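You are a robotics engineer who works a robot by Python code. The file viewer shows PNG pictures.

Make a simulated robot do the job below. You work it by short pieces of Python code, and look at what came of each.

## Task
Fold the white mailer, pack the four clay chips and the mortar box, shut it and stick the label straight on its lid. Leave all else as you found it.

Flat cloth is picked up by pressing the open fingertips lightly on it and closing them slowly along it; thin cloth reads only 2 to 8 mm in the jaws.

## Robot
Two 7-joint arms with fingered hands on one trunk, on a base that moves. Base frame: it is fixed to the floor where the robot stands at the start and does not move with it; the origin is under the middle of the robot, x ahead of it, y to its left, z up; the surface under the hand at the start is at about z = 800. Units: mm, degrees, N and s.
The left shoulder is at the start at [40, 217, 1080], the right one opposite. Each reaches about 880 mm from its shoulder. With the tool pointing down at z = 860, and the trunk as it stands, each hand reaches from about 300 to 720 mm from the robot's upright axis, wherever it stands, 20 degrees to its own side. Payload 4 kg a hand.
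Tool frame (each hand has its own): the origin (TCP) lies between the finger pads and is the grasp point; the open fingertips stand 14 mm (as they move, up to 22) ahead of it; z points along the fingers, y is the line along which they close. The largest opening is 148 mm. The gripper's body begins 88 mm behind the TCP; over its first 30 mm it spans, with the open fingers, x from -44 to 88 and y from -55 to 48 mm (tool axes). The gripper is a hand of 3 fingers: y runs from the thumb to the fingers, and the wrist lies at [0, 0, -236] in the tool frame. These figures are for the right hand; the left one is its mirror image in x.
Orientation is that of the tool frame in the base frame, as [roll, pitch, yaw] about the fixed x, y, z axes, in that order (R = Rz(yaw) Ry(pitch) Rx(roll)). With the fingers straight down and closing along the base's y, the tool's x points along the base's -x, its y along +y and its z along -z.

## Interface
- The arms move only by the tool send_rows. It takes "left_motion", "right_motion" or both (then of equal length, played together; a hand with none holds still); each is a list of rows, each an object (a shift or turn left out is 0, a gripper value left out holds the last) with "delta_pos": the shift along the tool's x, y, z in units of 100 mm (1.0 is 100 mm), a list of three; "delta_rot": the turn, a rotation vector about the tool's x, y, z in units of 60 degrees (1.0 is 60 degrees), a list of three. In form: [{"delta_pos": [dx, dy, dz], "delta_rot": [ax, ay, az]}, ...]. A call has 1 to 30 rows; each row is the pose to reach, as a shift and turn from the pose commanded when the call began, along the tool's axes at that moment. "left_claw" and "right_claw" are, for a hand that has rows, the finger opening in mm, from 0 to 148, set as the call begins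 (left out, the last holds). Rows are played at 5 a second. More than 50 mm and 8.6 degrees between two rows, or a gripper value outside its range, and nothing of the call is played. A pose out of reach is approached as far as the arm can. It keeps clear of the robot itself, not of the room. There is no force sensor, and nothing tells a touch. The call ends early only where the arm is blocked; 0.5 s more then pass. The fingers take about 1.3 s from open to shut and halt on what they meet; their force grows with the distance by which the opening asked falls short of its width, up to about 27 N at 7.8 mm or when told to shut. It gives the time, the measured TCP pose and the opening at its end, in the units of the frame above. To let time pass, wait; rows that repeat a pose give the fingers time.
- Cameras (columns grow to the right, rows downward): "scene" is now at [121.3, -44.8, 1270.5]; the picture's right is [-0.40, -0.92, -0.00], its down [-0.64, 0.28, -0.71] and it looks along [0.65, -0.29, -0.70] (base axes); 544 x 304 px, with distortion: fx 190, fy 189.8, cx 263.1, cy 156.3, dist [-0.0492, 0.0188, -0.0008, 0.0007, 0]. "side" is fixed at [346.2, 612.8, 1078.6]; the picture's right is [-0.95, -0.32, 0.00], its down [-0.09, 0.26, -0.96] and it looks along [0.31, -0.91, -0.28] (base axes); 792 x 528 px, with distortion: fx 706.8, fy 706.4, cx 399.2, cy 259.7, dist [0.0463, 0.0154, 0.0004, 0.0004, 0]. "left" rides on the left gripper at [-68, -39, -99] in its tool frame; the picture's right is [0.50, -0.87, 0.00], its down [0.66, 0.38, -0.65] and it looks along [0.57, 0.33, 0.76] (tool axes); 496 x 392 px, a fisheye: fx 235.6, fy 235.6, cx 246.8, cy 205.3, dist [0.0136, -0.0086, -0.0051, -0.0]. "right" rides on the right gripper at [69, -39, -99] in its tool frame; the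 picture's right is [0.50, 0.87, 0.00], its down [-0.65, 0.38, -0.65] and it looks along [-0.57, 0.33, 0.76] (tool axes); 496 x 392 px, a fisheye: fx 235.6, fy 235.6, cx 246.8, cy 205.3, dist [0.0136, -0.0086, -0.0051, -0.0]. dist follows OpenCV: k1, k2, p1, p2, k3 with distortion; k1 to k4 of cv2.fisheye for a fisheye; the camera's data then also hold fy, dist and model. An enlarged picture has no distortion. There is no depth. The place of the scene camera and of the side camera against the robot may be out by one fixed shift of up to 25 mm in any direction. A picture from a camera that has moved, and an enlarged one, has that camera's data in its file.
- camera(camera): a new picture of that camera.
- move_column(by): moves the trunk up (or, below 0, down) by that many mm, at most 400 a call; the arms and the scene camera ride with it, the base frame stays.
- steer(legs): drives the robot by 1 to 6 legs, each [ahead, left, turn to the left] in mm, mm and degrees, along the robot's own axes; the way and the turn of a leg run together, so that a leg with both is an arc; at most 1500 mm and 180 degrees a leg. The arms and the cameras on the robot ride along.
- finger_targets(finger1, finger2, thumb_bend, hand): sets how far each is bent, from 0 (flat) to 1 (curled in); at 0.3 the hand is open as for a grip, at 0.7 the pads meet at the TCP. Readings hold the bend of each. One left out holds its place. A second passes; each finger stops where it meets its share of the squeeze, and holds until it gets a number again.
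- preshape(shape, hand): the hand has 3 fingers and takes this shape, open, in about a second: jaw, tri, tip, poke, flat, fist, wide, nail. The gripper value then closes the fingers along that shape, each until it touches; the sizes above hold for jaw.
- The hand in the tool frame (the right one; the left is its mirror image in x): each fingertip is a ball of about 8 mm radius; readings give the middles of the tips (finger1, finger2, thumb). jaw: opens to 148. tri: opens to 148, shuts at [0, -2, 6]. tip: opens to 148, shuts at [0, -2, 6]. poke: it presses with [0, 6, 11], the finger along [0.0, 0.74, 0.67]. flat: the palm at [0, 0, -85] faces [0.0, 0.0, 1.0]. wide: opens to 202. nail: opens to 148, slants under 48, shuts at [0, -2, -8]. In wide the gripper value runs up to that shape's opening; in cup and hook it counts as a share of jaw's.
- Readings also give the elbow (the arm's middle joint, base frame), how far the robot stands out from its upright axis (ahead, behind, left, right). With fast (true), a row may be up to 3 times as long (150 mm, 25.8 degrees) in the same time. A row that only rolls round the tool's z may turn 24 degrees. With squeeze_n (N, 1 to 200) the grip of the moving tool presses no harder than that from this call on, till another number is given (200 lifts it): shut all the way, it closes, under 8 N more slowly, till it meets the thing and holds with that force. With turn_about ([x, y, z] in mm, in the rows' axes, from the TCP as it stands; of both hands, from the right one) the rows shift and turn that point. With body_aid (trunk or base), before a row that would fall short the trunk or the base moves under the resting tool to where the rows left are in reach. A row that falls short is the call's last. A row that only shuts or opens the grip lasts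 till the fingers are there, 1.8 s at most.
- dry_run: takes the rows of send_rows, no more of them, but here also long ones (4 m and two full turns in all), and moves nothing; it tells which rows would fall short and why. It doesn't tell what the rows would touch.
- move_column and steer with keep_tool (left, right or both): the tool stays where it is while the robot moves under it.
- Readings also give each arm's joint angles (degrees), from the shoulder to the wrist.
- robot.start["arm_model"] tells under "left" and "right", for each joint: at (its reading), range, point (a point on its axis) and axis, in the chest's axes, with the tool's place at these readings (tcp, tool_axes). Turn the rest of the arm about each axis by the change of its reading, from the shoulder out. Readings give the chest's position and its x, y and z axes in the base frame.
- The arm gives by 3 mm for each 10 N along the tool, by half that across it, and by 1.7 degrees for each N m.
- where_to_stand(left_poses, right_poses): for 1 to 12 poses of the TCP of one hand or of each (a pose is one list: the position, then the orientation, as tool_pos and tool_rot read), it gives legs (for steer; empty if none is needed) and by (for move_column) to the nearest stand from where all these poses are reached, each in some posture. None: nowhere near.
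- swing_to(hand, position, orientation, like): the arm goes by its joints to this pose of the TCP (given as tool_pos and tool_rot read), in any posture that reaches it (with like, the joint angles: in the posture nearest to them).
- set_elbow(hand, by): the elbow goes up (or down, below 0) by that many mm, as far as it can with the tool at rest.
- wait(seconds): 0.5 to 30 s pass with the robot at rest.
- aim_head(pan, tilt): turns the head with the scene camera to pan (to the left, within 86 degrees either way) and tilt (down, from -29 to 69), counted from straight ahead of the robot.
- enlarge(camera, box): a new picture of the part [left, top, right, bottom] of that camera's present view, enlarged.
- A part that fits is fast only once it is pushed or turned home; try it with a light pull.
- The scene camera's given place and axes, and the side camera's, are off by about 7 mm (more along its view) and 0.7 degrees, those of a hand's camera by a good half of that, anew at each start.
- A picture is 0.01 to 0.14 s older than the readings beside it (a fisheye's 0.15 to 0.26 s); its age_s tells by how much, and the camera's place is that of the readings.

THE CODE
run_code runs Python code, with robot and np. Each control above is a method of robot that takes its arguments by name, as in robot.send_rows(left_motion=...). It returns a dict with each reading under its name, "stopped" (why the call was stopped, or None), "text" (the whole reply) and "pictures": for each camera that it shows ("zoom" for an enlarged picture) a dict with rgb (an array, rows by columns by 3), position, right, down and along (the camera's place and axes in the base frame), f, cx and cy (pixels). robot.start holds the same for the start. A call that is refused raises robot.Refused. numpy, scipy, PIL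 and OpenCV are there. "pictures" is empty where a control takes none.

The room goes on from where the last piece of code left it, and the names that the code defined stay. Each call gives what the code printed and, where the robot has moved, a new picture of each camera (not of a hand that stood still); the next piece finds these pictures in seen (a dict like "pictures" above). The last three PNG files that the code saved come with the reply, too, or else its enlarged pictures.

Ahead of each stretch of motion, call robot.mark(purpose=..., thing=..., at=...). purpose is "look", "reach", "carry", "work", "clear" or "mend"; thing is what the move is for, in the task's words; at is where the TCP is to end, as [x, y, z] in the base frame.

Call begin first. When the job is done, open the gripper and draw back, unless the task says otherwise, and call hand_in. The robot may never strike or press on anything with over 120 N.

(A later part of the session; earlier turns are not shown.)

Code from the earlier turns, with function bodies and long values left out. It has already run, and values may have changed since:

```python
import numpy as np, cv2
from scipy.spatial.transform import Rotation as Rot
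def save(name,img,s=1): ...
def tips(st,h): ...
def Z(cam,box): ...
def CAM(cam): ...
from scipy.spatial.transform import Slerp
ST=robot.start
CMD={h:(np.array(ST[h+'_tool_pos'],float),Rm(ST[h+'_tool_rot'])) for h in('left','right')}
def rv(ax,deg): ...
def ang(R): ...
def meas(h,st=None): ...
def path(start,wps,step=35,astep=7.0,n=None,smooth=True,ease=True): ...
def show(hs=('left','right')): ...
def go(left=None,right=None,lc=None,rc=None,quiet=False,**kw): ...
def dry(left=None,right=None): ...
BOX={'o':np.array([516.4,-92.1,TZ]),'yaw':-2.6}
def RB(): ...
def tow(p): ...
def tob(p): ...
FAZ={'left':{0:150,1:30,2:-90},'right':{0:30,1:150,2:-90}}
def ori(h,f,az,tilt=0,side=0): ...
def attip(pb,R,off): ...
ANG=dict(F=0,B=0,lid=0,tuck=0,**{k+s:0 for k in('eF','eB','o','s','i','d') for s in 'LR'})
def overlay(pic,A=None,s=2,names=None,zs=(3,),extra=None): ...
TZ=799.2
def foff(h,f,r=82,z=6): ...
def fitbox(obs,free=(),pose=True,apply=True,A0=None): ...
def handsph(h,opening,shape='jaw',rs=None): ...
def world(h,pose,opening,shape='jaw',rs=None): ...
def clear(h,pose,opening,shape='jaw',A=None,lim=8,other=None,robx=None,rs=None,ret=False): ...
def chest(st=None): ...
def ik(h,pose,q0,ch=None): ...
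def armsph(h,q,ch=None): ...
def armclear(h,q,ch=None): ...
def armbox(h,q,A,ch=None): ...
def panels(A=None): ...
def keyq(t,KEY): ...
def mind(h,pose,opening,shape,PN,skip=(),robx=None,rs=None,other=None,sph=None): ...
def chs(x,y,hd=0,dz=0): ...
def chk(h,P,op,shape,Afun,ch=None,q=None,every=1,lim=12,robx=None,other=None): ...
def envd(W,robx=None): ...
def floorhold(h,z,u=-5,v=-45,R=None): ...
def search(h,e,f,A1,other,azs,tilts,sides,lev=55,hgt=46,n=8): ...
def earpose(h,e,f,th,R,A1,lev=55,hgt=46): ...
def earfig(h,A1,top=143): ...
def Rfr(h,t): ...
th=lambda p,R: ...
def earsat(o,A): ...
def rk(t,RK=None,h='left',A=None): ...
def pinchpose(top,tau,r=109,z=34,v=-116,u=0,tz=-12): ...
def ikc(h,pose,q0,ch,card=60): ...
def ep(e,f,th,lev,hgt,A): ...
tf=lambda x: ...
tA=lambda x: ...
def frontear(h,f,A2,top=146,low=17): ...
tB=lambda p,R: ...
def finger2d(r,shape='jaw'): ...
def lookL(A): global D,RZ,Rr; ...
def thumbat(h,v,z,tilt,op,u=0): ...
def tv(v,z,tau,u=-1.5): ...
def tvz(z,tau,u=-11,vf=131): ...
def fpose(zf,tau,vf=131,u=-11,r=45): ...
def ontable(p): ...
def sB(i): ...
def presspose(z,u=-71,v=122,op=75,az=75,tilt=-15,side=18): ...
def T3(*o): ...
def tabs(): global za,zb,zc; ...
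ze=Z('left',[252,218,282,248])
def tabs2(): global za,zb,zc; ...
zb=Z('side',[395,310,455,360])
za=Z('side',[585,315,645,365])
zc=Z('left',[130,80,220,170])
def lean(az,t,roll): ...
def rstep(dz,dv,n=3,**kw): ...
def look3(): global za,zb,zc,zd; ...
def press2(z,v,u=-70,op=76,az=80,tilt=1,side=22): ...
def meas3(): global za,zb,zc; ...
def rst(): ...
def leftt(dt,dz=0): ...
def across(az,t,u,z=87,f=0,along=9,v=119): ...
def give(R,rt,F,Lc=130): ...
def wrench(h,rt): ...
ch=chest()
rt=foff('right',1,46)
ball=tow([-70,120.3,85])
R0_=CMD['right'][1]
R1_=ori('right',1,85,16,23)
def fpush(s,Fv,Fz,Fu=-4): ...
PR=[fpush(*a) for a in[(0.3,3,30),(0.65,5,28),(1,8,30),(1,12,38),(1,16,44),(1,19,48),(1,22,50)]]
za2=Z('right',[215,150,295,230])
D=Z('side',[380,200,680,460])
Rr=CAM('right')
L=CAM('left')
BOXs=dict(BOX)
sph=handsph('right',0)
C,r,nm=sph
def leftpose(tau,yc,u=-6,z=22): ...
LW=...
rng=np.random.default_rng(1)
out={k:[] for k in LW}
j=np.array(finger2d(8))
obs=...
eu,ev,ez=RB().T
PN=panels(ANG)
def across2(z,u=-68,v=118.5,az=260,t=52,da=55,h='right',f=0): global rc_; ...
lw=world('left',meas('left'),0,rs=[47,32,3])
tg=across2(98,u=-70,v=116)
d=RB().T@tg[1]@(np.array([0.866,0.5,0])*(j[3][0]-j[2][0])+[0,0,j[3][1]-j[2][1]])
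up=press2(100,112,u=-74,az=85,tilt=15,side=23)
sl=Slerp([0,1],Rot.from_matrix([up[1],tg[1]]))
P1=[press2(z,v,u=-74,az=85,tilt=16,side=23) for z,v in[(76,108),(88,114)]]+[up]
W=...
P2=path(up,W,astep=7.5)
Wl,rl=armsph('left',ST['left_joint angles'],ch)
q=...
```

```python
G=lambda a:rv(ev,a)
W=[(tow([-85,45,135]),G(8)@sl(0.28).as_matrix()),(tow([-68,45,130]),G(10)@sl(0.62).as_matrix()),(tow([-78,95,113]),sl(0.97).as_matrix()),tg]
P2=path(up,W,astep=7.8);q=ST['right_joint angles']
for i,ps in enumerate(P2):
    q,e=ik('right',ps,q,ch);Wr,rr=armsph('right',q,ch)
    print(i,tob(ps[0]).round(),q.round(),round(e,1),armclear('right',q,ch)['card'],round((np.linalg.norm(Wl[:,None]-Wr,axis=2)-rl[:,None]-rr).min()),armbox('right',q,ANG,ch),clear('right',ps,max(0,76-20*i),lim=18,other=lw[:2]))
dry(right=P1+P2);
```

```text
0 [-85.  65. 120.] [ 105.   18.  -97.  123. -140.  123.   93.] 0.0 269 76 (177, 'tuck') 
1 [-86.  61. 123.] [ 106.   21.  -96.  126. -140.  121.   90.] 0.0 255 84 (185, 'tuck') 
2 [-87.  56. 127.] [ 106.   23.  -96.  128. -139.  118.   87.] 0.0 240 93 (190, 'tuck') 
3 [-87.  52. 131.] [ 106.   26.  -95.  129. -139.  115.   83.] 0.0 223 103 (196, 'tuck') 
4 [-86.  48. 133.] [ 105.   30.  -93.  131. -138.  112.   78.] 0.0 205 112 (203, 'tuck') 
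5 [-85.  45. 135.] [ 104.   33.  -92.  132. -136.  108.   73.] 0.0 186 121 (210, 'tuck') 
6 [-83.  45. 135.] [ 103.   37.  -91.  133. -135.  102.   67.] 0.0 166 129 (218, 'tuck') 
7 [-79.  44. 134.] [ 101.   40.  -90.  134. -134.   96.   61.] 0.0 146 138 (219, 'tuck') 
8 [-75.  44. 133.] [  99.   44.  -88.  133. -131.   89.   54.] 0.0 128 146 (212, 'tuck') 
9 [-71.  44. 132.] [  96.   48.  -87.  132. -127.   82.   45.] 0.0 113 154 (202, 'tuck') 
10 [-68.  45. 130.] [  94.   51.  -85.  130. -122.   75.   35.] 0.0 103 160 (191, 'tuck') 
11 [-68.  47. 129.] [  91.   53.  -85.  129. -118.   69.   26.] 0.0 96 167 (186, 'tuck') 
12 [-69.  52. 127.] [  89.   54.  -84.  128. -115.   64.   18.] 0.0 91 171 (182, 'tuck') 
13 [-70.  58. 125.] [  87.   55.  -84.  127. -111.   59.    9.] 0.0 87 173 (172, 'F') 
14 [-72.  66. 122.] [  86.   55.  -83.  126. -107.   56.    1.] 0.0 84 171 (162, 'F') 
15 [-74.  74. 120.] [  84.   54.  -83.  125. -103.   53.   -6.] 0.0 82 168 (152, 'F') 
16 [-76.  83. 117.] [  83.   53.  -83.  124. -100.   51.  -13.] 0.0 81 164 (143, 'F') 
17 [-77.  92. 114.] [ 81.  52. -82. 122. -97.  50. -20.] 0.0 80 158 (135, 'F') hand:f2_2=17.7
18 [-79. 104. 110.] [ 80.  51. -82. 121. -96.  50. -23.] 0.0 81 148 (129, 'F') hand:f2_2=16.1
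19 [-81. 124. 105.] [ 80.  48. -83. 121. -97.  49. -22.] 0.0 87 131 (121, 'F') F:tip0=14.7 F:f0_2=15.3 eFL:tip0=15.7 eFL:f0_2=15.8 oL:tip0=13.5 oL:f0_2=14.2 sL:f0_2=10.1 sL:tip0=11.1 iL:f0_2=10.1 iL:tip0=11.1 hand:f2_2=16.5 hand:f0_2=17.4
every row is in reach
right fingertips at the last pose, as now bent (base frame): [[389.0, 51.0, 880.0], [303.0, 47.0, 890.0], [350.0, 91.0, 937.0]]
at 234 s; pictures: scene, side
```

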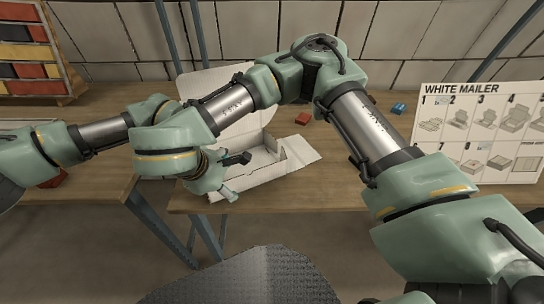

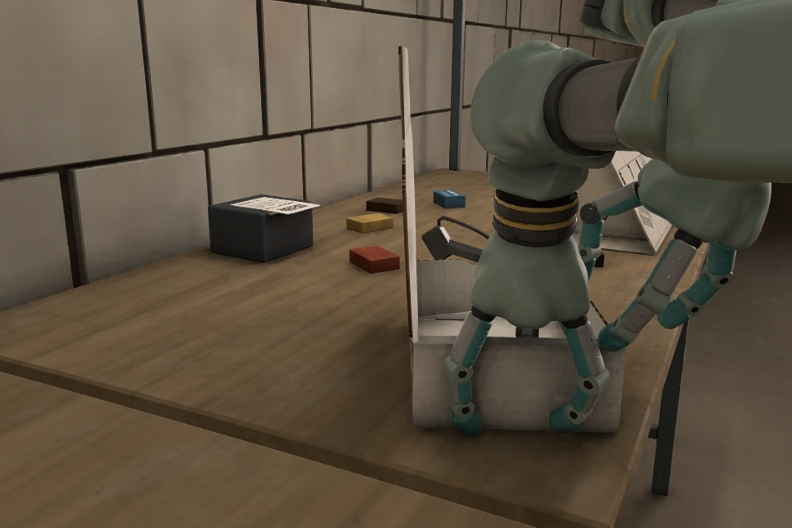

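```python
print(tob(tips(ST,'right'))[1],tob(CMD['right'][0]+CMD['right'][1]@rt))
P1=[press2(z,v,u=-74,az=81,tilt=16,side=23) for z,v in[(78,113),(90,119)]]+[up]
robot.mark(purpose='mend',thing='white mailer: top of the left wall',at=list(tg[0]))
go(right=P1,quiet=True);go(right=P2,rc=0);show(['left'])
D=Z('side',[520,230,700,390]);save('b.png',overlay(D,ANG,s=1.5,names=['sL','F'],zs=(0,),extra=tips(ST,'right')),1)
Rr=CAM('right');save('c.png',overlay(Rr,ANG,s=2,extra=tips(ST,'right')),1)
L=CAM('left');save('a.png',overlay(L,ANG,s=2,extra=tips(ST,'right')),1)
```

```text
[-71.2 127.2  86.8] [-76.7 113.5  66.5]
t 240.0
right pos [349.4  56.9 904.2] err [-1.1 -0.3  0.4] aerr 0.3 open 0.0 q [82.9, 47.8, -85.5, 122.5, -97.7, 47.2, -19.1] 
   tips(box) [[-77.5, 125.4, 98.2], [-87.3, 126.8, 99.5], [-81.2, 131.4, 104.3]]
left pos [422.7  69.7 824.4] err [-2.8  0.8  1.9] aerr 0.6 open 33.4 q [92.0, 11.9, -96.4, 84.6, -110.0, 90.0, -52.3] 
   tips(box) [[32.7, 134.9, 10.6], [-33.7, 135.0, 17.4], [-8.7, 115.7, 24.9]]
at 240 s; pictures: scene, right, side, b.png, c.png, a.png
```

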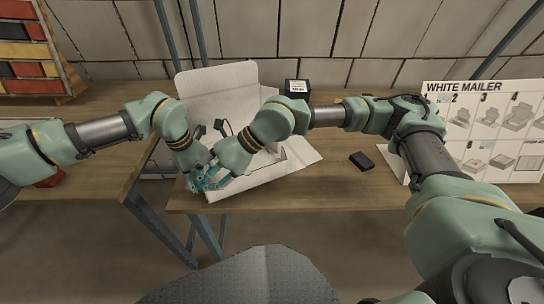

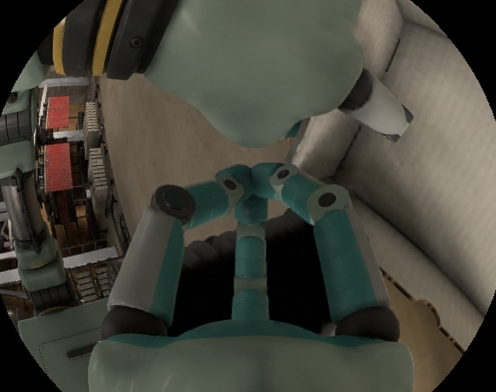

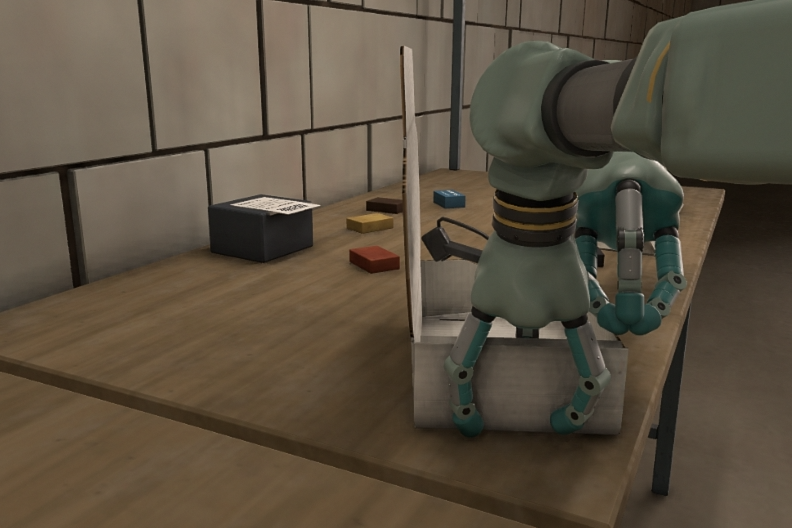

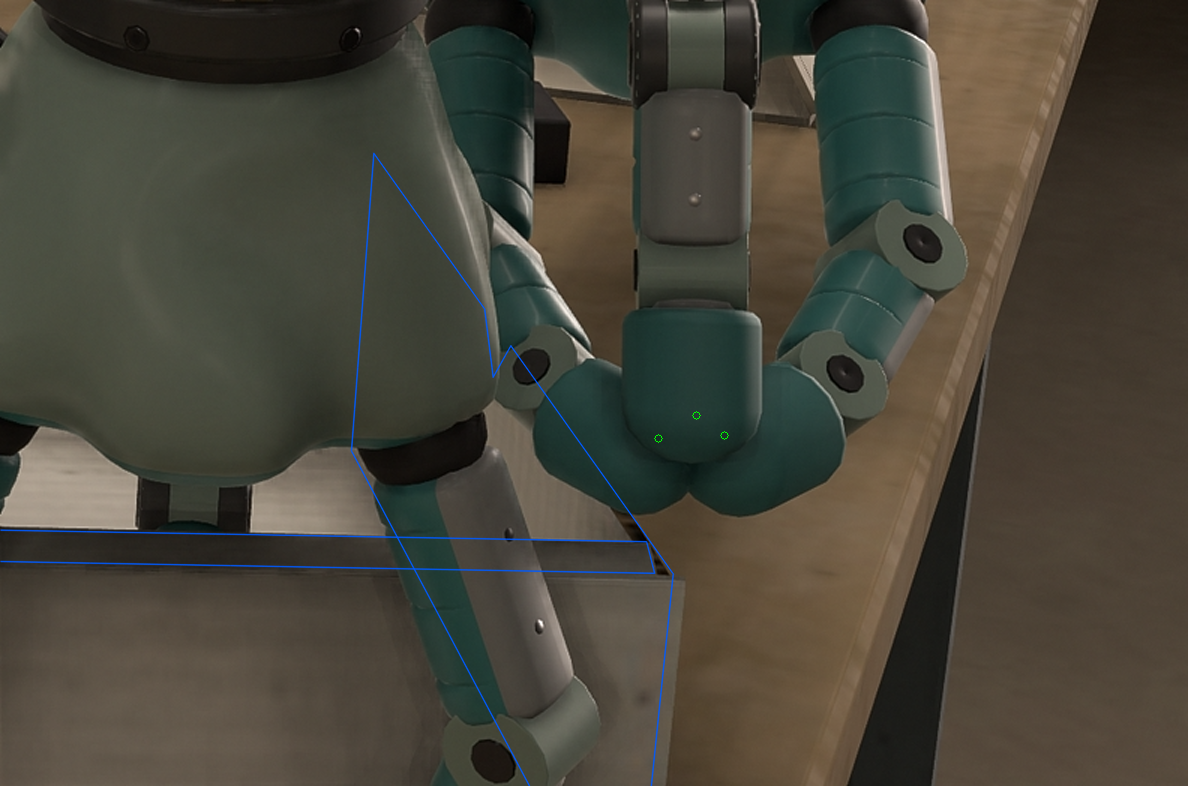

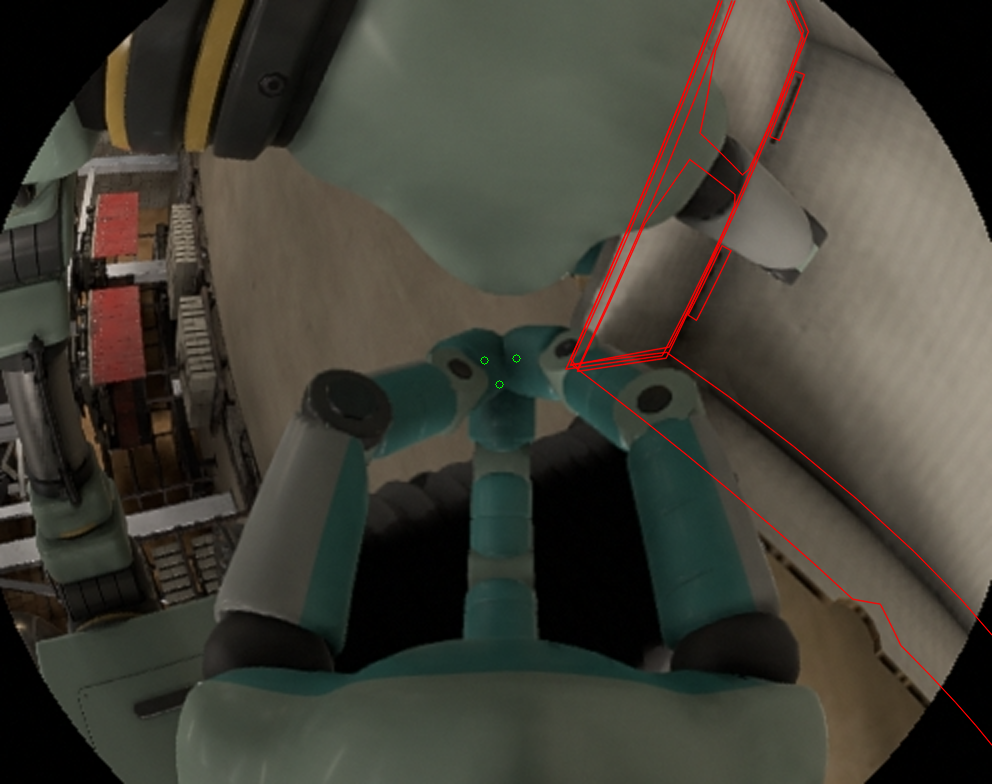

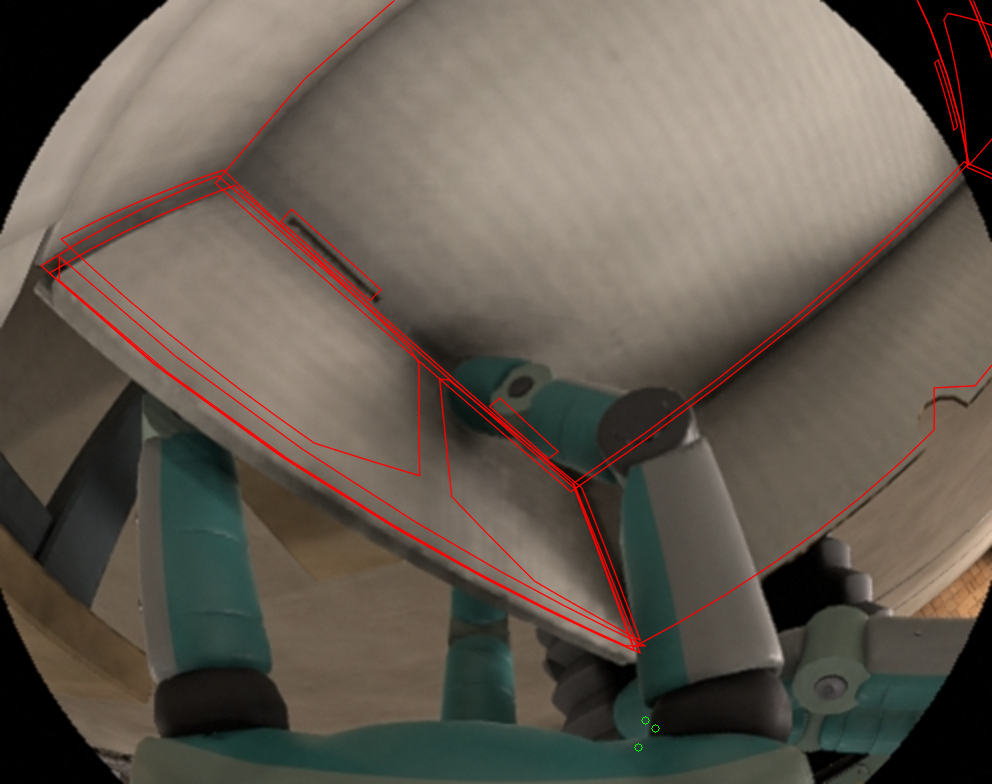

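```python
def loaded(pose,rt,F):
    p,R=pose;r=R@(np.array(rt,float)+[0,0,130]);th=np.cross(r,F)/1000*np.radians(1.7)
    Rc=Rot.from_rotvec(-th).as_matrix()@R;return (p+R@rt-give(R,rt,F)-Rc@rt,Rc)
lw=world('left',meas('left'),0,rs=[47,30,3])
base_=across2(87,u=-63,v=119,t=50);print(clear('right',base_,0,lim=12,other=lw[:2],rs=[6,6,6]))
PR=[across2(93,u=-64,v=118.5,t=50),across2(89,u=-63,v=119,t=50)]+[loaded(across2(87-k*0.1,u=-63,v=119,t=50-k*0.1),rc_,k*ez) for k in[6,12,18,24,30]]
print([tob(p+R@rc_).round(1).tolist() for p,R in PR])
robot.mark(purpose='work',thing='white mailer: top of the left wall',at=list(PR[-1][0]))
go(right=PR);print(wrench('right',rc_),ST['right_fingertips']);show(['left'])
def look4():
    global za,zb,zc,ze
    zb=Z('side',[395,310,455,360]);za=Z('side',[570,285,680,365]);save('b.png',np.hstack([zb['rgb'][:,100:550],za['rgb']]))
    zc=Z('left',[125,85,215,175]);zd=Z('left',[270,290,380,392]);save('c.png',np.hstack([zc['rgb'],zd['rgb']]),1.2)
    ze=Z('right',[250,100,390,220]);save('a.png',ze,1.6)
look4()
```

```text
F:f1_2=5.2 F:tip1=6.4 eFL:f0_2=5.7 eFL:tip0=6.9 oL:f0_2=3.3 oL:tip0=3.6 sL:f0_2=0.1 sL:tip0=3.2 iL:f0_2=0.1 iL:tip0=3.6 hand:f2_1=8.3 hand:f2_2=8.4
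[[-64.0, 118.5, 93.0], [-63.0, 119.0, 89.0], [-63.4, 118.0, 83.6], [-63.8, 117.0, 80.2], [-64.2, 116.0, 76.8], [-64.5, 115.0, 73.5], [-64.9, 114.0, 70.2]]
t 241.7
right pos [354.4  59.9 887.8] err [-1.5  2.1 12.7] aerr 1.5 open 0.0 q [87.2, 43.6, -89.3, 119.9, -101.8, 54.5, -17.6] 
   tips(box) [[-70.6, 127.5, 86.4], [-81.1, 128.9, 84.7], [-73.8, 136.5, 89.3]]
[-4.6 -5.5 32.4] [[5.4, -1.5, 4.0], [-5.1, 0.8, 4.9], [0.0, -9.1, 7.6]]
left pos [422.4  69.8 824.4] err [-3.1  0.9  1.9] aerr 0.4 open 33.6 q [91.8, 11.8, -96.4, 84.2, -110.0, 89.9, -52.6] 
   tips(box) [[32.5, 135.0, 10.6], [-33.9, 135.2, 17.3], [-9.6, 114.3, 24.1]]
at 242 s; pictures: scene, right, side, b.png, c.png, a.png
```

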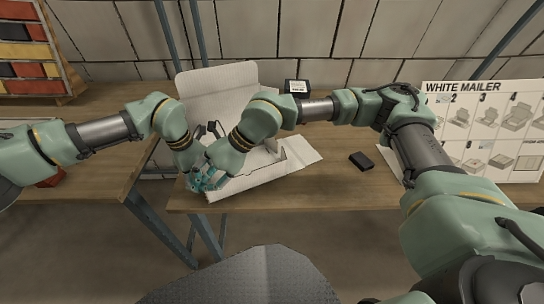

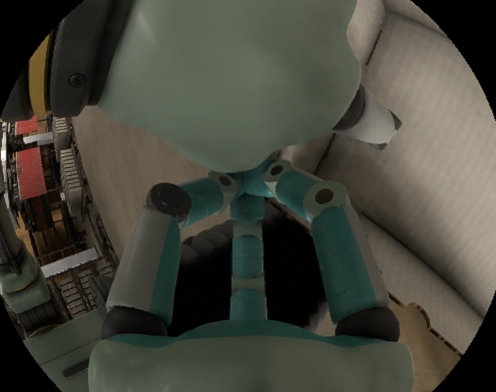

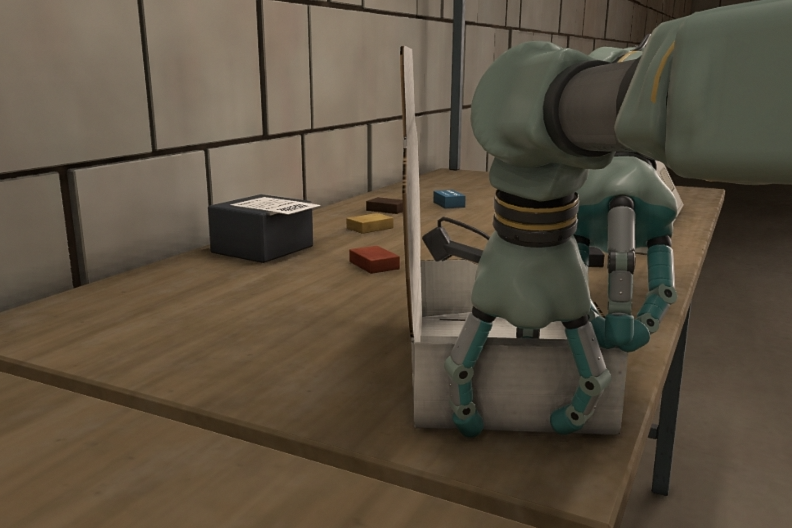

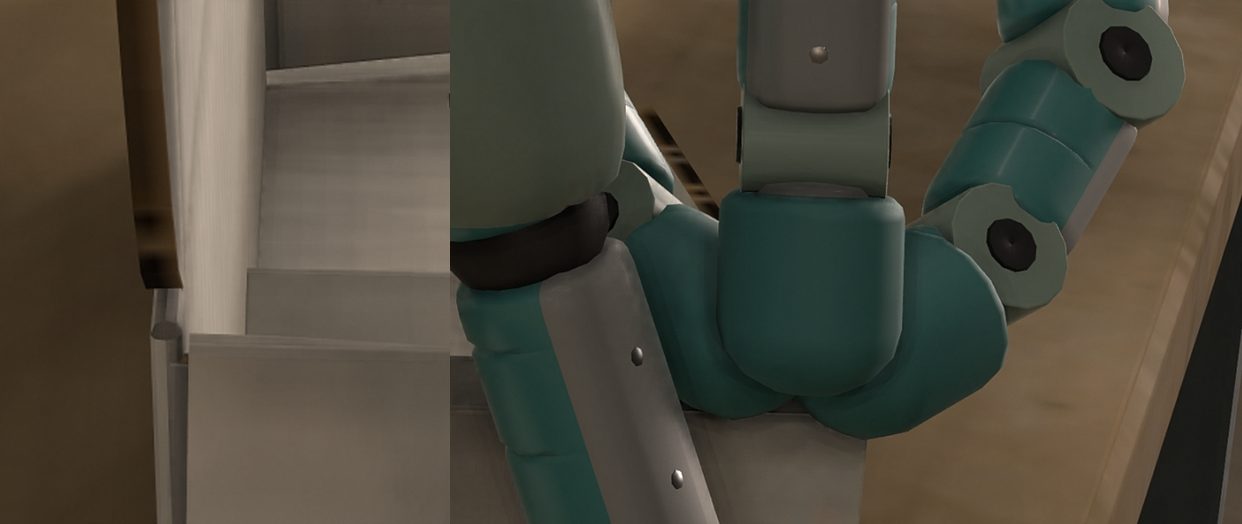

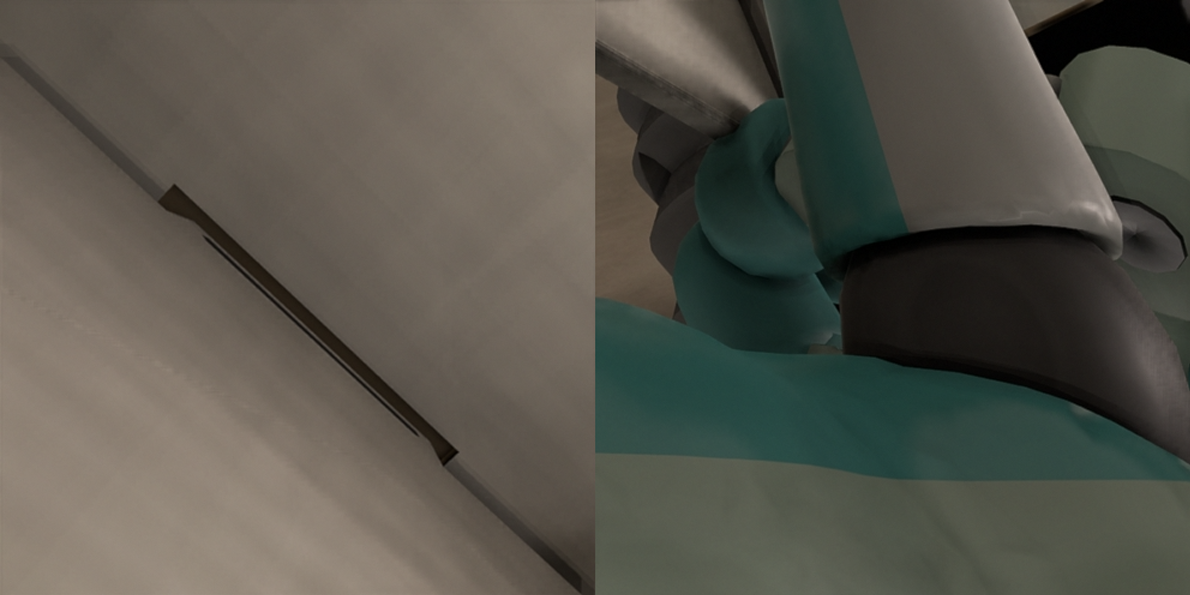

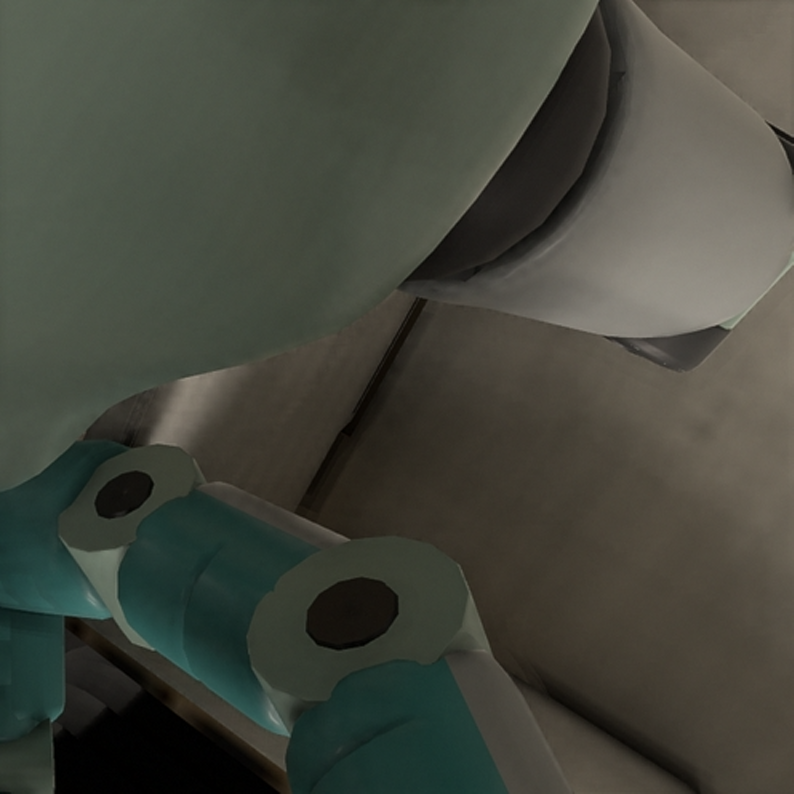

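```python
import inspect
look4()
s=robot.camera(camera='side')['pictures']['side'];sc=robot.camera(camera='scene')['pictures']['scene']
l=robot.camera(camera='left')['pictures']['left'];r_=robot.camera(camera='right')['pictures']['right']
from PIL import Image
Image.fromarray(np.hstack([l['rgb'],r_['rgb']])).save('c.png')
Image.fromarray(s['rgb']).save('a.png')
print(wrench('right',rc_),tob(tips(ST,'right')),tob(tips(ST,'left')))
```

```text
[-4.6 -5.5 32.4] [[-70.6 127.5  86.4]
 [-81.1 128.9  84.7]
 [-73.8 136.5  89.3]] [[ 32.5 135.   10.6]
 [-33.9 135.2  17.3]
 [ -9.6 114.3  24.1]]
at 242 s; pictures: b.png, c.png, a.png
```

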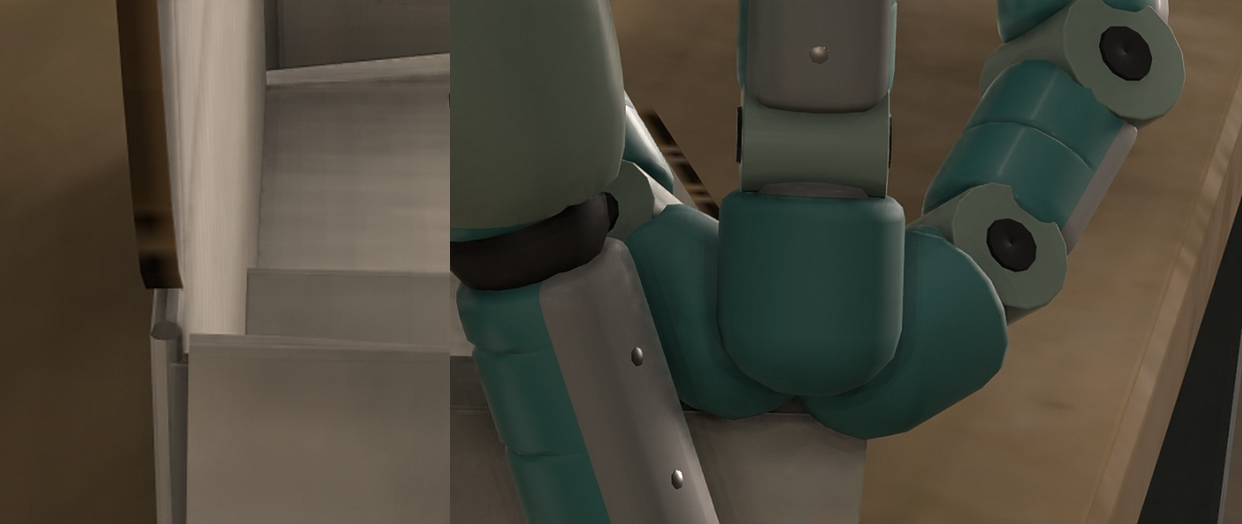

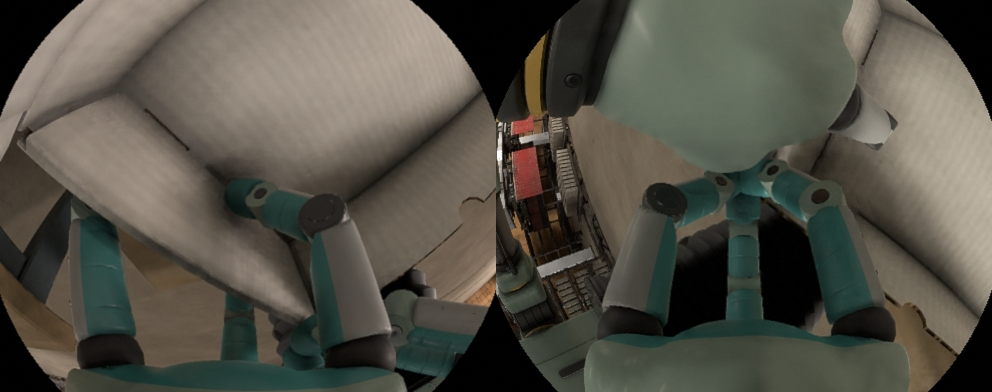

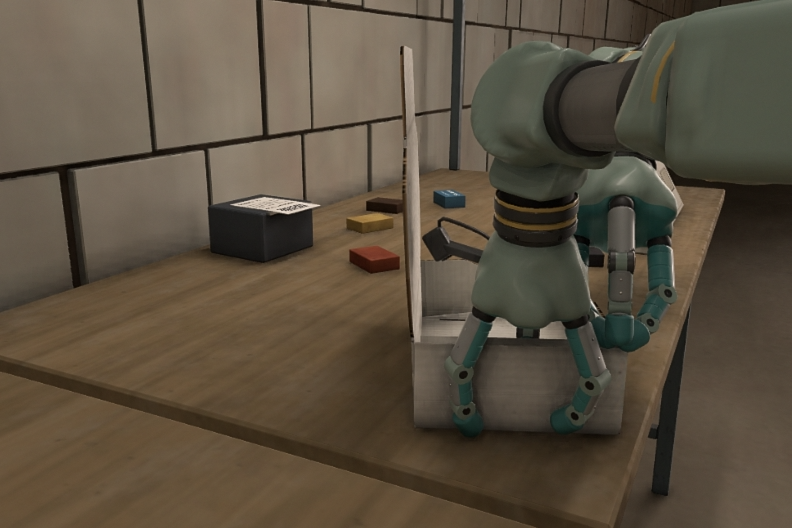

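```python
z1=Z('left',[125,85,215,175]);z2=Z('left',[10,100,70,160]);z3=Z('left',[270,290,380,392])
save('a.png',z1,1.3);save('b.png',z2,1.3);save('c.png',z3,1.3)
```

```text
at 242 s; pictures: a.png, b.png, c.png
```

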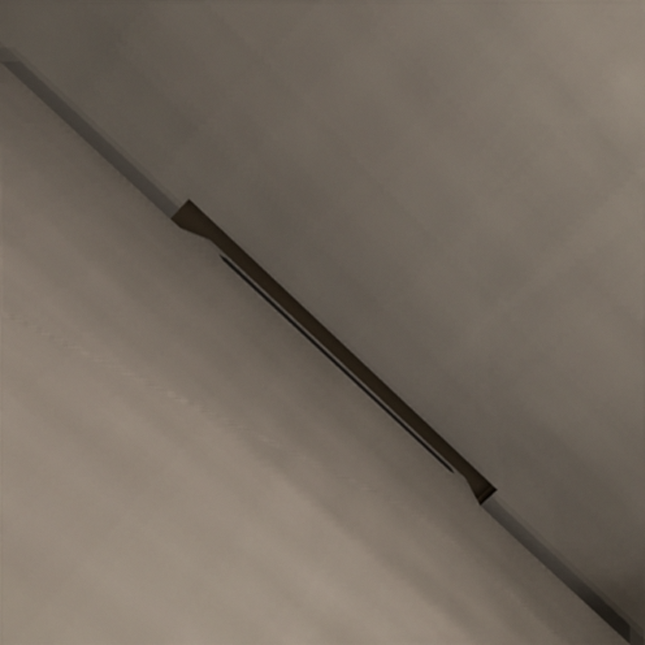

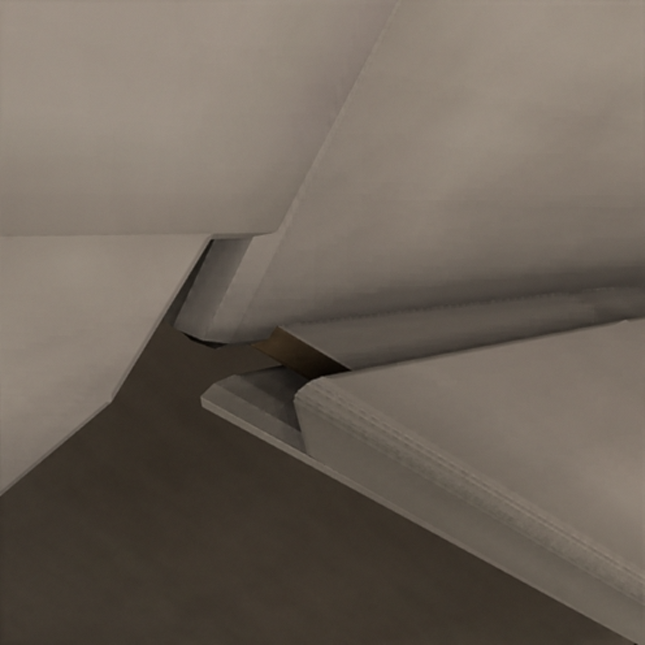

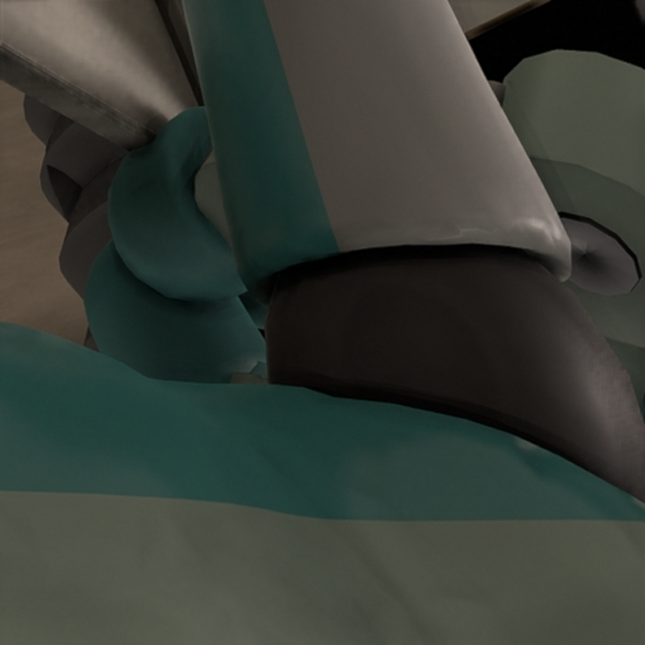

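```python
print({k:v for k,v in ST.items() if 'finger' in k or 'bend' in k or 'claw' in k or 'open' in k})
print(j,rc_)
print(FAZ)
print(tob(z1['position']))
```

```text
{'left_opening': 33.6, 'left_bend': [0.48, 0.56, 0.75], 'left_fingertips': [[-37.2, 29.2, 9.9], [28.3, 17.4, 5.0], [0.9, -0.1, 1.1]], 'right_opening': 0.0, 'right_bend': [0.72, 0.71, 0.7], 'right_fingertips': [[5.4, -1.5, 4.0], [-5.1, 0.8, 4.9], [0.0, -9.1, 7.6]]}
[[ 36.5 -89. ]
 [ 41.  -38.2]
 [ 24.6  -9. ]
 [  8.    6. ]] [13.   7.5 -0.3]
{'left': {0: 150, 1: 30, 2: -90}, 'right': {0: 30, 1: 150, 2: -90}}
[ 53.8  77.3 127.8]
at 242 s; pictures: none, as the robot has not moved
```

```python
Lw=world('left',meas('left'),33.6,rs=[47,33,0])
def links(h,pose,op=0):
    out=[]
    jj=finger2d(op/2+8)
    for f in range(3):
        a=np.radians(FAZ[h][f]);e=np.array([np.cos(a),np.sin(a),0])
        out.append(tob(np.array([pose[0]+pose[1]@(e*q[0]+[0,0,q[1]]) for q in jj])))
    return np.array(out)
print(links('right',meas('right')).round(0))
print(tob(Lw[0]).round()[[i for i,n in enumerate(Lw[2]) if n[:2] in('f1','f2')]])
def two(uc,z,v=119,az=270,t=50,roll=0,s=0.6,h='right'):
    # both fingers' distal links across the ridge; midpoint of the contact points at (uc,v,z)
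    R=ori(h,2,az+180,-t)
    R=R@rv([0,0,1],roll)
    ps=[]
    for f in (0,1):
        a=np.radians(FAZ[h][f]);e=np.array([np.cos(a),np.sin(a),0]);p3=e*j[3][0]+[0,0,j[3][1]];p2=e*j[2][0]+[0,0,j[2][1]];ps.append(p3+(p2-p3)*s)
    global rc2;rc2=np.mean(ps,0)
    return attip([uc,v,z],R,rc2)
for uc,az,t in [(-63,270,55),(-63,260,55),(-63,250,55),(-63,240,55),(-63,270,65),(-63,255,65)]:
    P=two(uc,90,az=az,t=t);W,r,nm=world('right',P,0);D=np.linalg.norm(W[:,None]-Lw[0],axis=2)-Lw[1]-r[:,None];i,k=np.unravel_index(D.argmin(),D.shape)
    L=links('right',P)
    print(uc,az,t,round(D.min(),1),nm[i],Lw[2][k],L[0,2:].round().tolist(),L[1,2:].round().tolist(),ik('right',P,ST['right_joint angles'],chest()))
W,r,nm=world('right',meas('right'),0);D=np.linalg.norm(W[:,None]-Lw[0],axis=2)-Lw[1]-r[:,None];i,k=np.unravel_index(D.argmin(),D.shape);print('now',D.min(),nm[i],Lw[2][k])
```

```text
[[[ -61.   45.  139.]
  [ -51.   77.  101.]
  [ -60.  105.   86.]
  [ -70.  125.   81.]]

 [[-122.   59.  142.]
  [-120.   93.  104.]
  [-101.  115.   88.]
  [ -83.  128.   82.]]

 [[ -80.   90.  178.]
  [ -73.  128.  144.]
  [ -73.  136.  112.]
  [ -74.  135.   90.]]]
[[-35. 152. 110.]
 [-38. 154. 100.]
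 [-42. 155.  91.]
 [-46. 156.  82.]
 [-49. 157.  72.]
 [-53. 159.  63.]
 [-51. 155.  55.]
 [-48. 152.  48.]
 [-46. 149.  41.]
 [-44. 146.  33.]
 [-41. 142.  28.]
 [-38. 138.  22.]
 [-12.  94. 119.]
 [-13.  93. 109.]
 [-13.  92.  99.]
 [-13.  91.  89.]
 [-13.  90.  79.]
 [-13.  88.  68.]
 [-13.  91.  60.]
 [-12.  94.  53.]
 [-12.  97.  45.]
 [-11. 100.  37.]
 [-10. 104.  31.]
 [-10. 109.  25.]]
-63 270 55 -2.0 f0_1 f2_0 [[-42.0, 112.0, 91.0], [-56.0, 129.0, 89.0]] [[-84.0, 112.0, 91.0], [-70.0, 129.0, 89.0]] (array([ 75.5,  44.1, -78.5, 108.6, -81.9,  56. , -55.5]), np.float64(0.040894714812443486))
-63 260 55 -2.6 f2_2 palm [[-43.0, 109.0, 91.0], [-54.0, 128.0, 89.0]] [[-85.0, 116.0, 91.0], [-68.0, 130.0, 89.0]] (array([ 78.3,  46.8, -83.5, 116.2, -92.1,  45. , -33.2]), np.float64(0.022314334856750422))
-63 250 55 -4.8 f2_2 palm [[-45.0, 105.0, 91.0], [-53.0, 126.0, 89.0]] [[-85.0, 120.0, 91.0], [-66.0, 131.0, 89.0]] (array([  78.4,   47.8,  -84.5,  123.2, -113. ,   42.6,   -6.4]), np.float64(0.021405613229599336))
-63 240 55 -6.7 f2_2 palm [[-48.0, 102.0, 91.0], [-52.0, 124.0, 89.0]] [[-85.0, 124.0, 91.0], [-64.0, 131.0, 89.0]] (array([  72.4,   46.7,  -77.9,  129.5, -135.4,   53. ,   12.7]), np.float64(0.04823054075738401))
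-63 270 65 -1.2 f0_1 f2_0 [[-42.0, 112.0, 90.0], [-56.0, 129.0, 91.0]] [[-84.0, 112.0, 90.0], [-70.0, 129.0, 91.0]] (array([ 65.1,  45.2, -69.7, 107. , -75. ,  53.8, -65.1]), np.float64(0.05219677616532524))
-63 255 65 -0.9 f2_2 palm [[-44.0, 107.0, 90.0], [-54.0, 127.0, 91.0]] [[-85.0, 118.0, 90.0], [-67.0, 131.0, 91.0]] (array([ 71. ,  50.4, -81.1, 119.5, -93.1,  31.5, -28.1]), np.float64(0.026344964818841674))
now 9.430755563058046 f2_1 palm
at 242 s; pictures: none, as the robot has not moved
```

```python
def handgap(P,h='right',op=0,O=None):
    O=O or Lw;W,r,nm=world(h,P,op);D=np.linalg.norm(W[:,None]-O[0],axis=2)-O[1]-r[:,None];i,k=np.unravel_index(D.argmin(),D.shape);return round(D.min(),1),nm[i],O[2][k]
def cross(L):
    return [np.round(L[f,2]+(L[f,3]-L[f,2])*(119-L[f,2,1])/(L[f,3,1]-L[f,2,1]),1).tolist() for f in (0,1)]
for uc,az,t,s in [(-62,262,56,.35),(-62,258,60,.35),(-62,262,60,.35),(-62,265,58,.35),(-62,262,64,.3),(-63,262,60,.3)]:
    P=two(uc,86,az=az,t=t,s=s);L=links('right',P);q,e=ik('right',P,ST['right_joint angles'],chest())
    print(uc,az,t,s,handgap(P),cross(L),L[0,3].round(),q.round(),clear('right',P,0,lim=6),armclear('right',q),armbox('right',q,ANG,chest()))
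```

```text
-62 262 56 0.35 (np.float64(-0.5), 'f2_2', 'palm') [[-51.2, 119.0, 85.9], [-75.7, 119.0, 86.2]] [-54. 124.  85.] [ 76.  47. -82. 114. -88.  46. -40.] F:f1_2=2 eFL:f1_2=3.5 eFL:tip1=4.8 oL:tip1=1.8 oL:tip0=1.8 sL:f1_2=-1.7 sL:f0_2=-1.7 iL:f1_2=-1.7 iL:f0_2=-1.7 {'card': 82, 'other': 358, 'table': 140} (93, 'F')
-62 258 60 0.35 (np.float64(-0.2), 'f2_1', 'palm') [[-51.6, 119.0, 86.0], [-76.9, 119.0, 86.1]] [-54. 123.  86.] [ 74.  49. -82. 117. -91.  39. -34.] F:f1_2=1.6 F:f1_1=6 eFL:f1_2=3.5 eFL:tip1=5.4 oL:f1_2=1.7 oL:tip1=2.2 sL:f1_2=-1.5 sL:f0_2=-1.5 iL:f1_2=-1.5 iL:f0_2=-1.5 {'card': 73, 'other': 366, 'table': 132} (81, 'F')
-62 262 60 0.35 (np.float64(0.1), 'f2_1', 'palm') [[-51.2, 119.0, 86.0], [-75.7, 119.0, 86.0]] [-54. 124.  86.] [ 72.  48. -78. 114. -85.  44. -44.] F:f1_2=1.6 F:f1_1=5.5 eFL:f1_2=3.5 eFL:tip1=5.2 oL:f1_2=2 oL:tip1=2.2 sL:f1_2=-1.7 sL:f0_2=-1.6 iL:f1_2=-1.7 iL:f0_2=-1.6 {'card': 74, 'other': 362, 'table': 124} (79, 'F')
-62 265 58 0.35 (np.float64(0.3), 'f2_1', 'palm') [[-50.8, 119.0, 85.9], [-75.0, 119.0, 86.1]] [-55. 124.  86.] [ 73.  47. -78. 112. -83.  49. -49.] F:f1_2=1.9 F:f1_1=5.7 eFL:f1_2=3.6 eFL:tip1=4.9 oL:tip1=2 oL:tip0=2 sL:f1_2=-1.8 sL:f0_2=-1.7 iL:f1_2=-1.8 iL:f0_2=-1.7 {'card': 79, 'other': 357, 'table': 128} (86, 'F')
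-62 262 64 0.3 (np.float64(0.3), 'f2_1', 'palm') [[-51.8, 119.0, 86.1], [-74.9, 119.0, 85.9]] [-54. 123.  86.] [ 67.  49. -75. 114. -81.  42. -49.] F:f1_2=1.2 F:f1_1=4.4 eFL:f1_2=3.6 eFL:tip1=5.4 oL:f1_2=2.3 oL:tip1=2.5 sL:f1_2=-1.8 sL:f0_2=-1.5 iL:f1_2=-1.8 iL:f0_2=-1.5 {'card': 68, 'other': 366, 'table': 106} (65, 'F')
-63 262 60 0.3 (np.float64(1.0), 'f2_1', 'palm') [[-52.8, 119.0, 86.0], [-75.9, 119.0, 86.0]] [-55. 123.  86.] [ 72.  48. -78. 114. -85.  44. -44.] F:f1_2=1.5 eFL:f1_2=3.5 eFL:tip1=5 oL:tip1=2.2 oL:f1_2=2.3 sL:f1_2=-1.8 sL:f0_2=-1.4 iL:f1_2=-1.8 iL:f0_2=-1.4 {'card': 74, 'other': 364, 'table': 124} (80, 'F')
at 242 s; pictures: none, as the robot has not moved
```

```python
for roll in (-6,6):
    P=two(-63.5,86,az=263,t=60,s=.33,roll=roll);print(roll,handgap(P),cross(links('right',P)),handgap(two(-63.5,92,az=263,t=60,s=.33,roll=roll)))
```

```text
-6 (np.float64(4.7), 'f0_1', 'f2_0') [[-52.5, 119.0, 87.0], [-75.9, 119.0, 84.9]] (np.float64(4.0), 'f2_2', 'palm')
6 (np.float64(-2.1), 'f2_1', 'palm') [[-53.2, 119.0, 85.0], [-77.4, 119.0, 87.3]] (np.float64(-1.4), 'f2_1', 'palm')
at 242 s; pictures: none, as the robot has not moved
```

```python
kw=dict(az=263,t=60,s=.33,roll=-3)
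P0=across2(93,u=-64,v=119,t=50)
P1=two(-63.5,93,**kw);P2=two(-63.5,89,**kw);P3=loaded(two(-63.5,87,**kw),rc2,33*ez)
rows_=path(CMD['right'],[P0,P1],step=10,astep=4)+path(P1,[P2,P3],step=5,astep=2.5)
print(len(rows_),[handgap(p)[0] for p in rows_])
robot.mark(purpose='work',thing='left side wall of the mailer',at=[float(x) for x in P3[0]])
go(right=rows_,rc=0)
print(wrench('right',rc2),tob(tips(ST,'right')),ST['right_fingertips'],tob(tips(ST,'left')))
look4()
```

```text
13 [np.float64(8.5), np.float64(8.2), np.float64(7.9), np.float64(8.0), np.float64(6.2), np.float64(4.1), np.float64(2.6), np.float64(3.1), np.float64(3.4), np.float64(3.9), np.float64(4.1), np.float64(5.0), np.float64(5.2)]
t 244.6
right pos [368.   59.2 887.4] err [-0.7  3.6 13.2] aerr 1.6 open 0.0 q [77.4, 47.4, -83.0, 115.5, -88.5, 46.3, -43.9] 
   tips(box) [[-58.6, 124.6, 86.5], [-68.7, 124.8, 86.6], [-63.2, 131.1, 91.5]]
[-0.2 -2.  26.5] [[-58.6 124.6  86.5]
 [-68.7 124.8  86.6]
 [-63.2 131.1  91.5]] [[4.7, -1.1, 5.0], [-5.3, -1.3, 4.0], [-0.2, -8.9, 7.0]] [[ 32.5 135.   10.5]
 [-33.9 135.2  17.2]
 [ -9.6 114.3  24. ]]
at 245 s; pictures: scene, right, side, b.png, c.png, a.png
```

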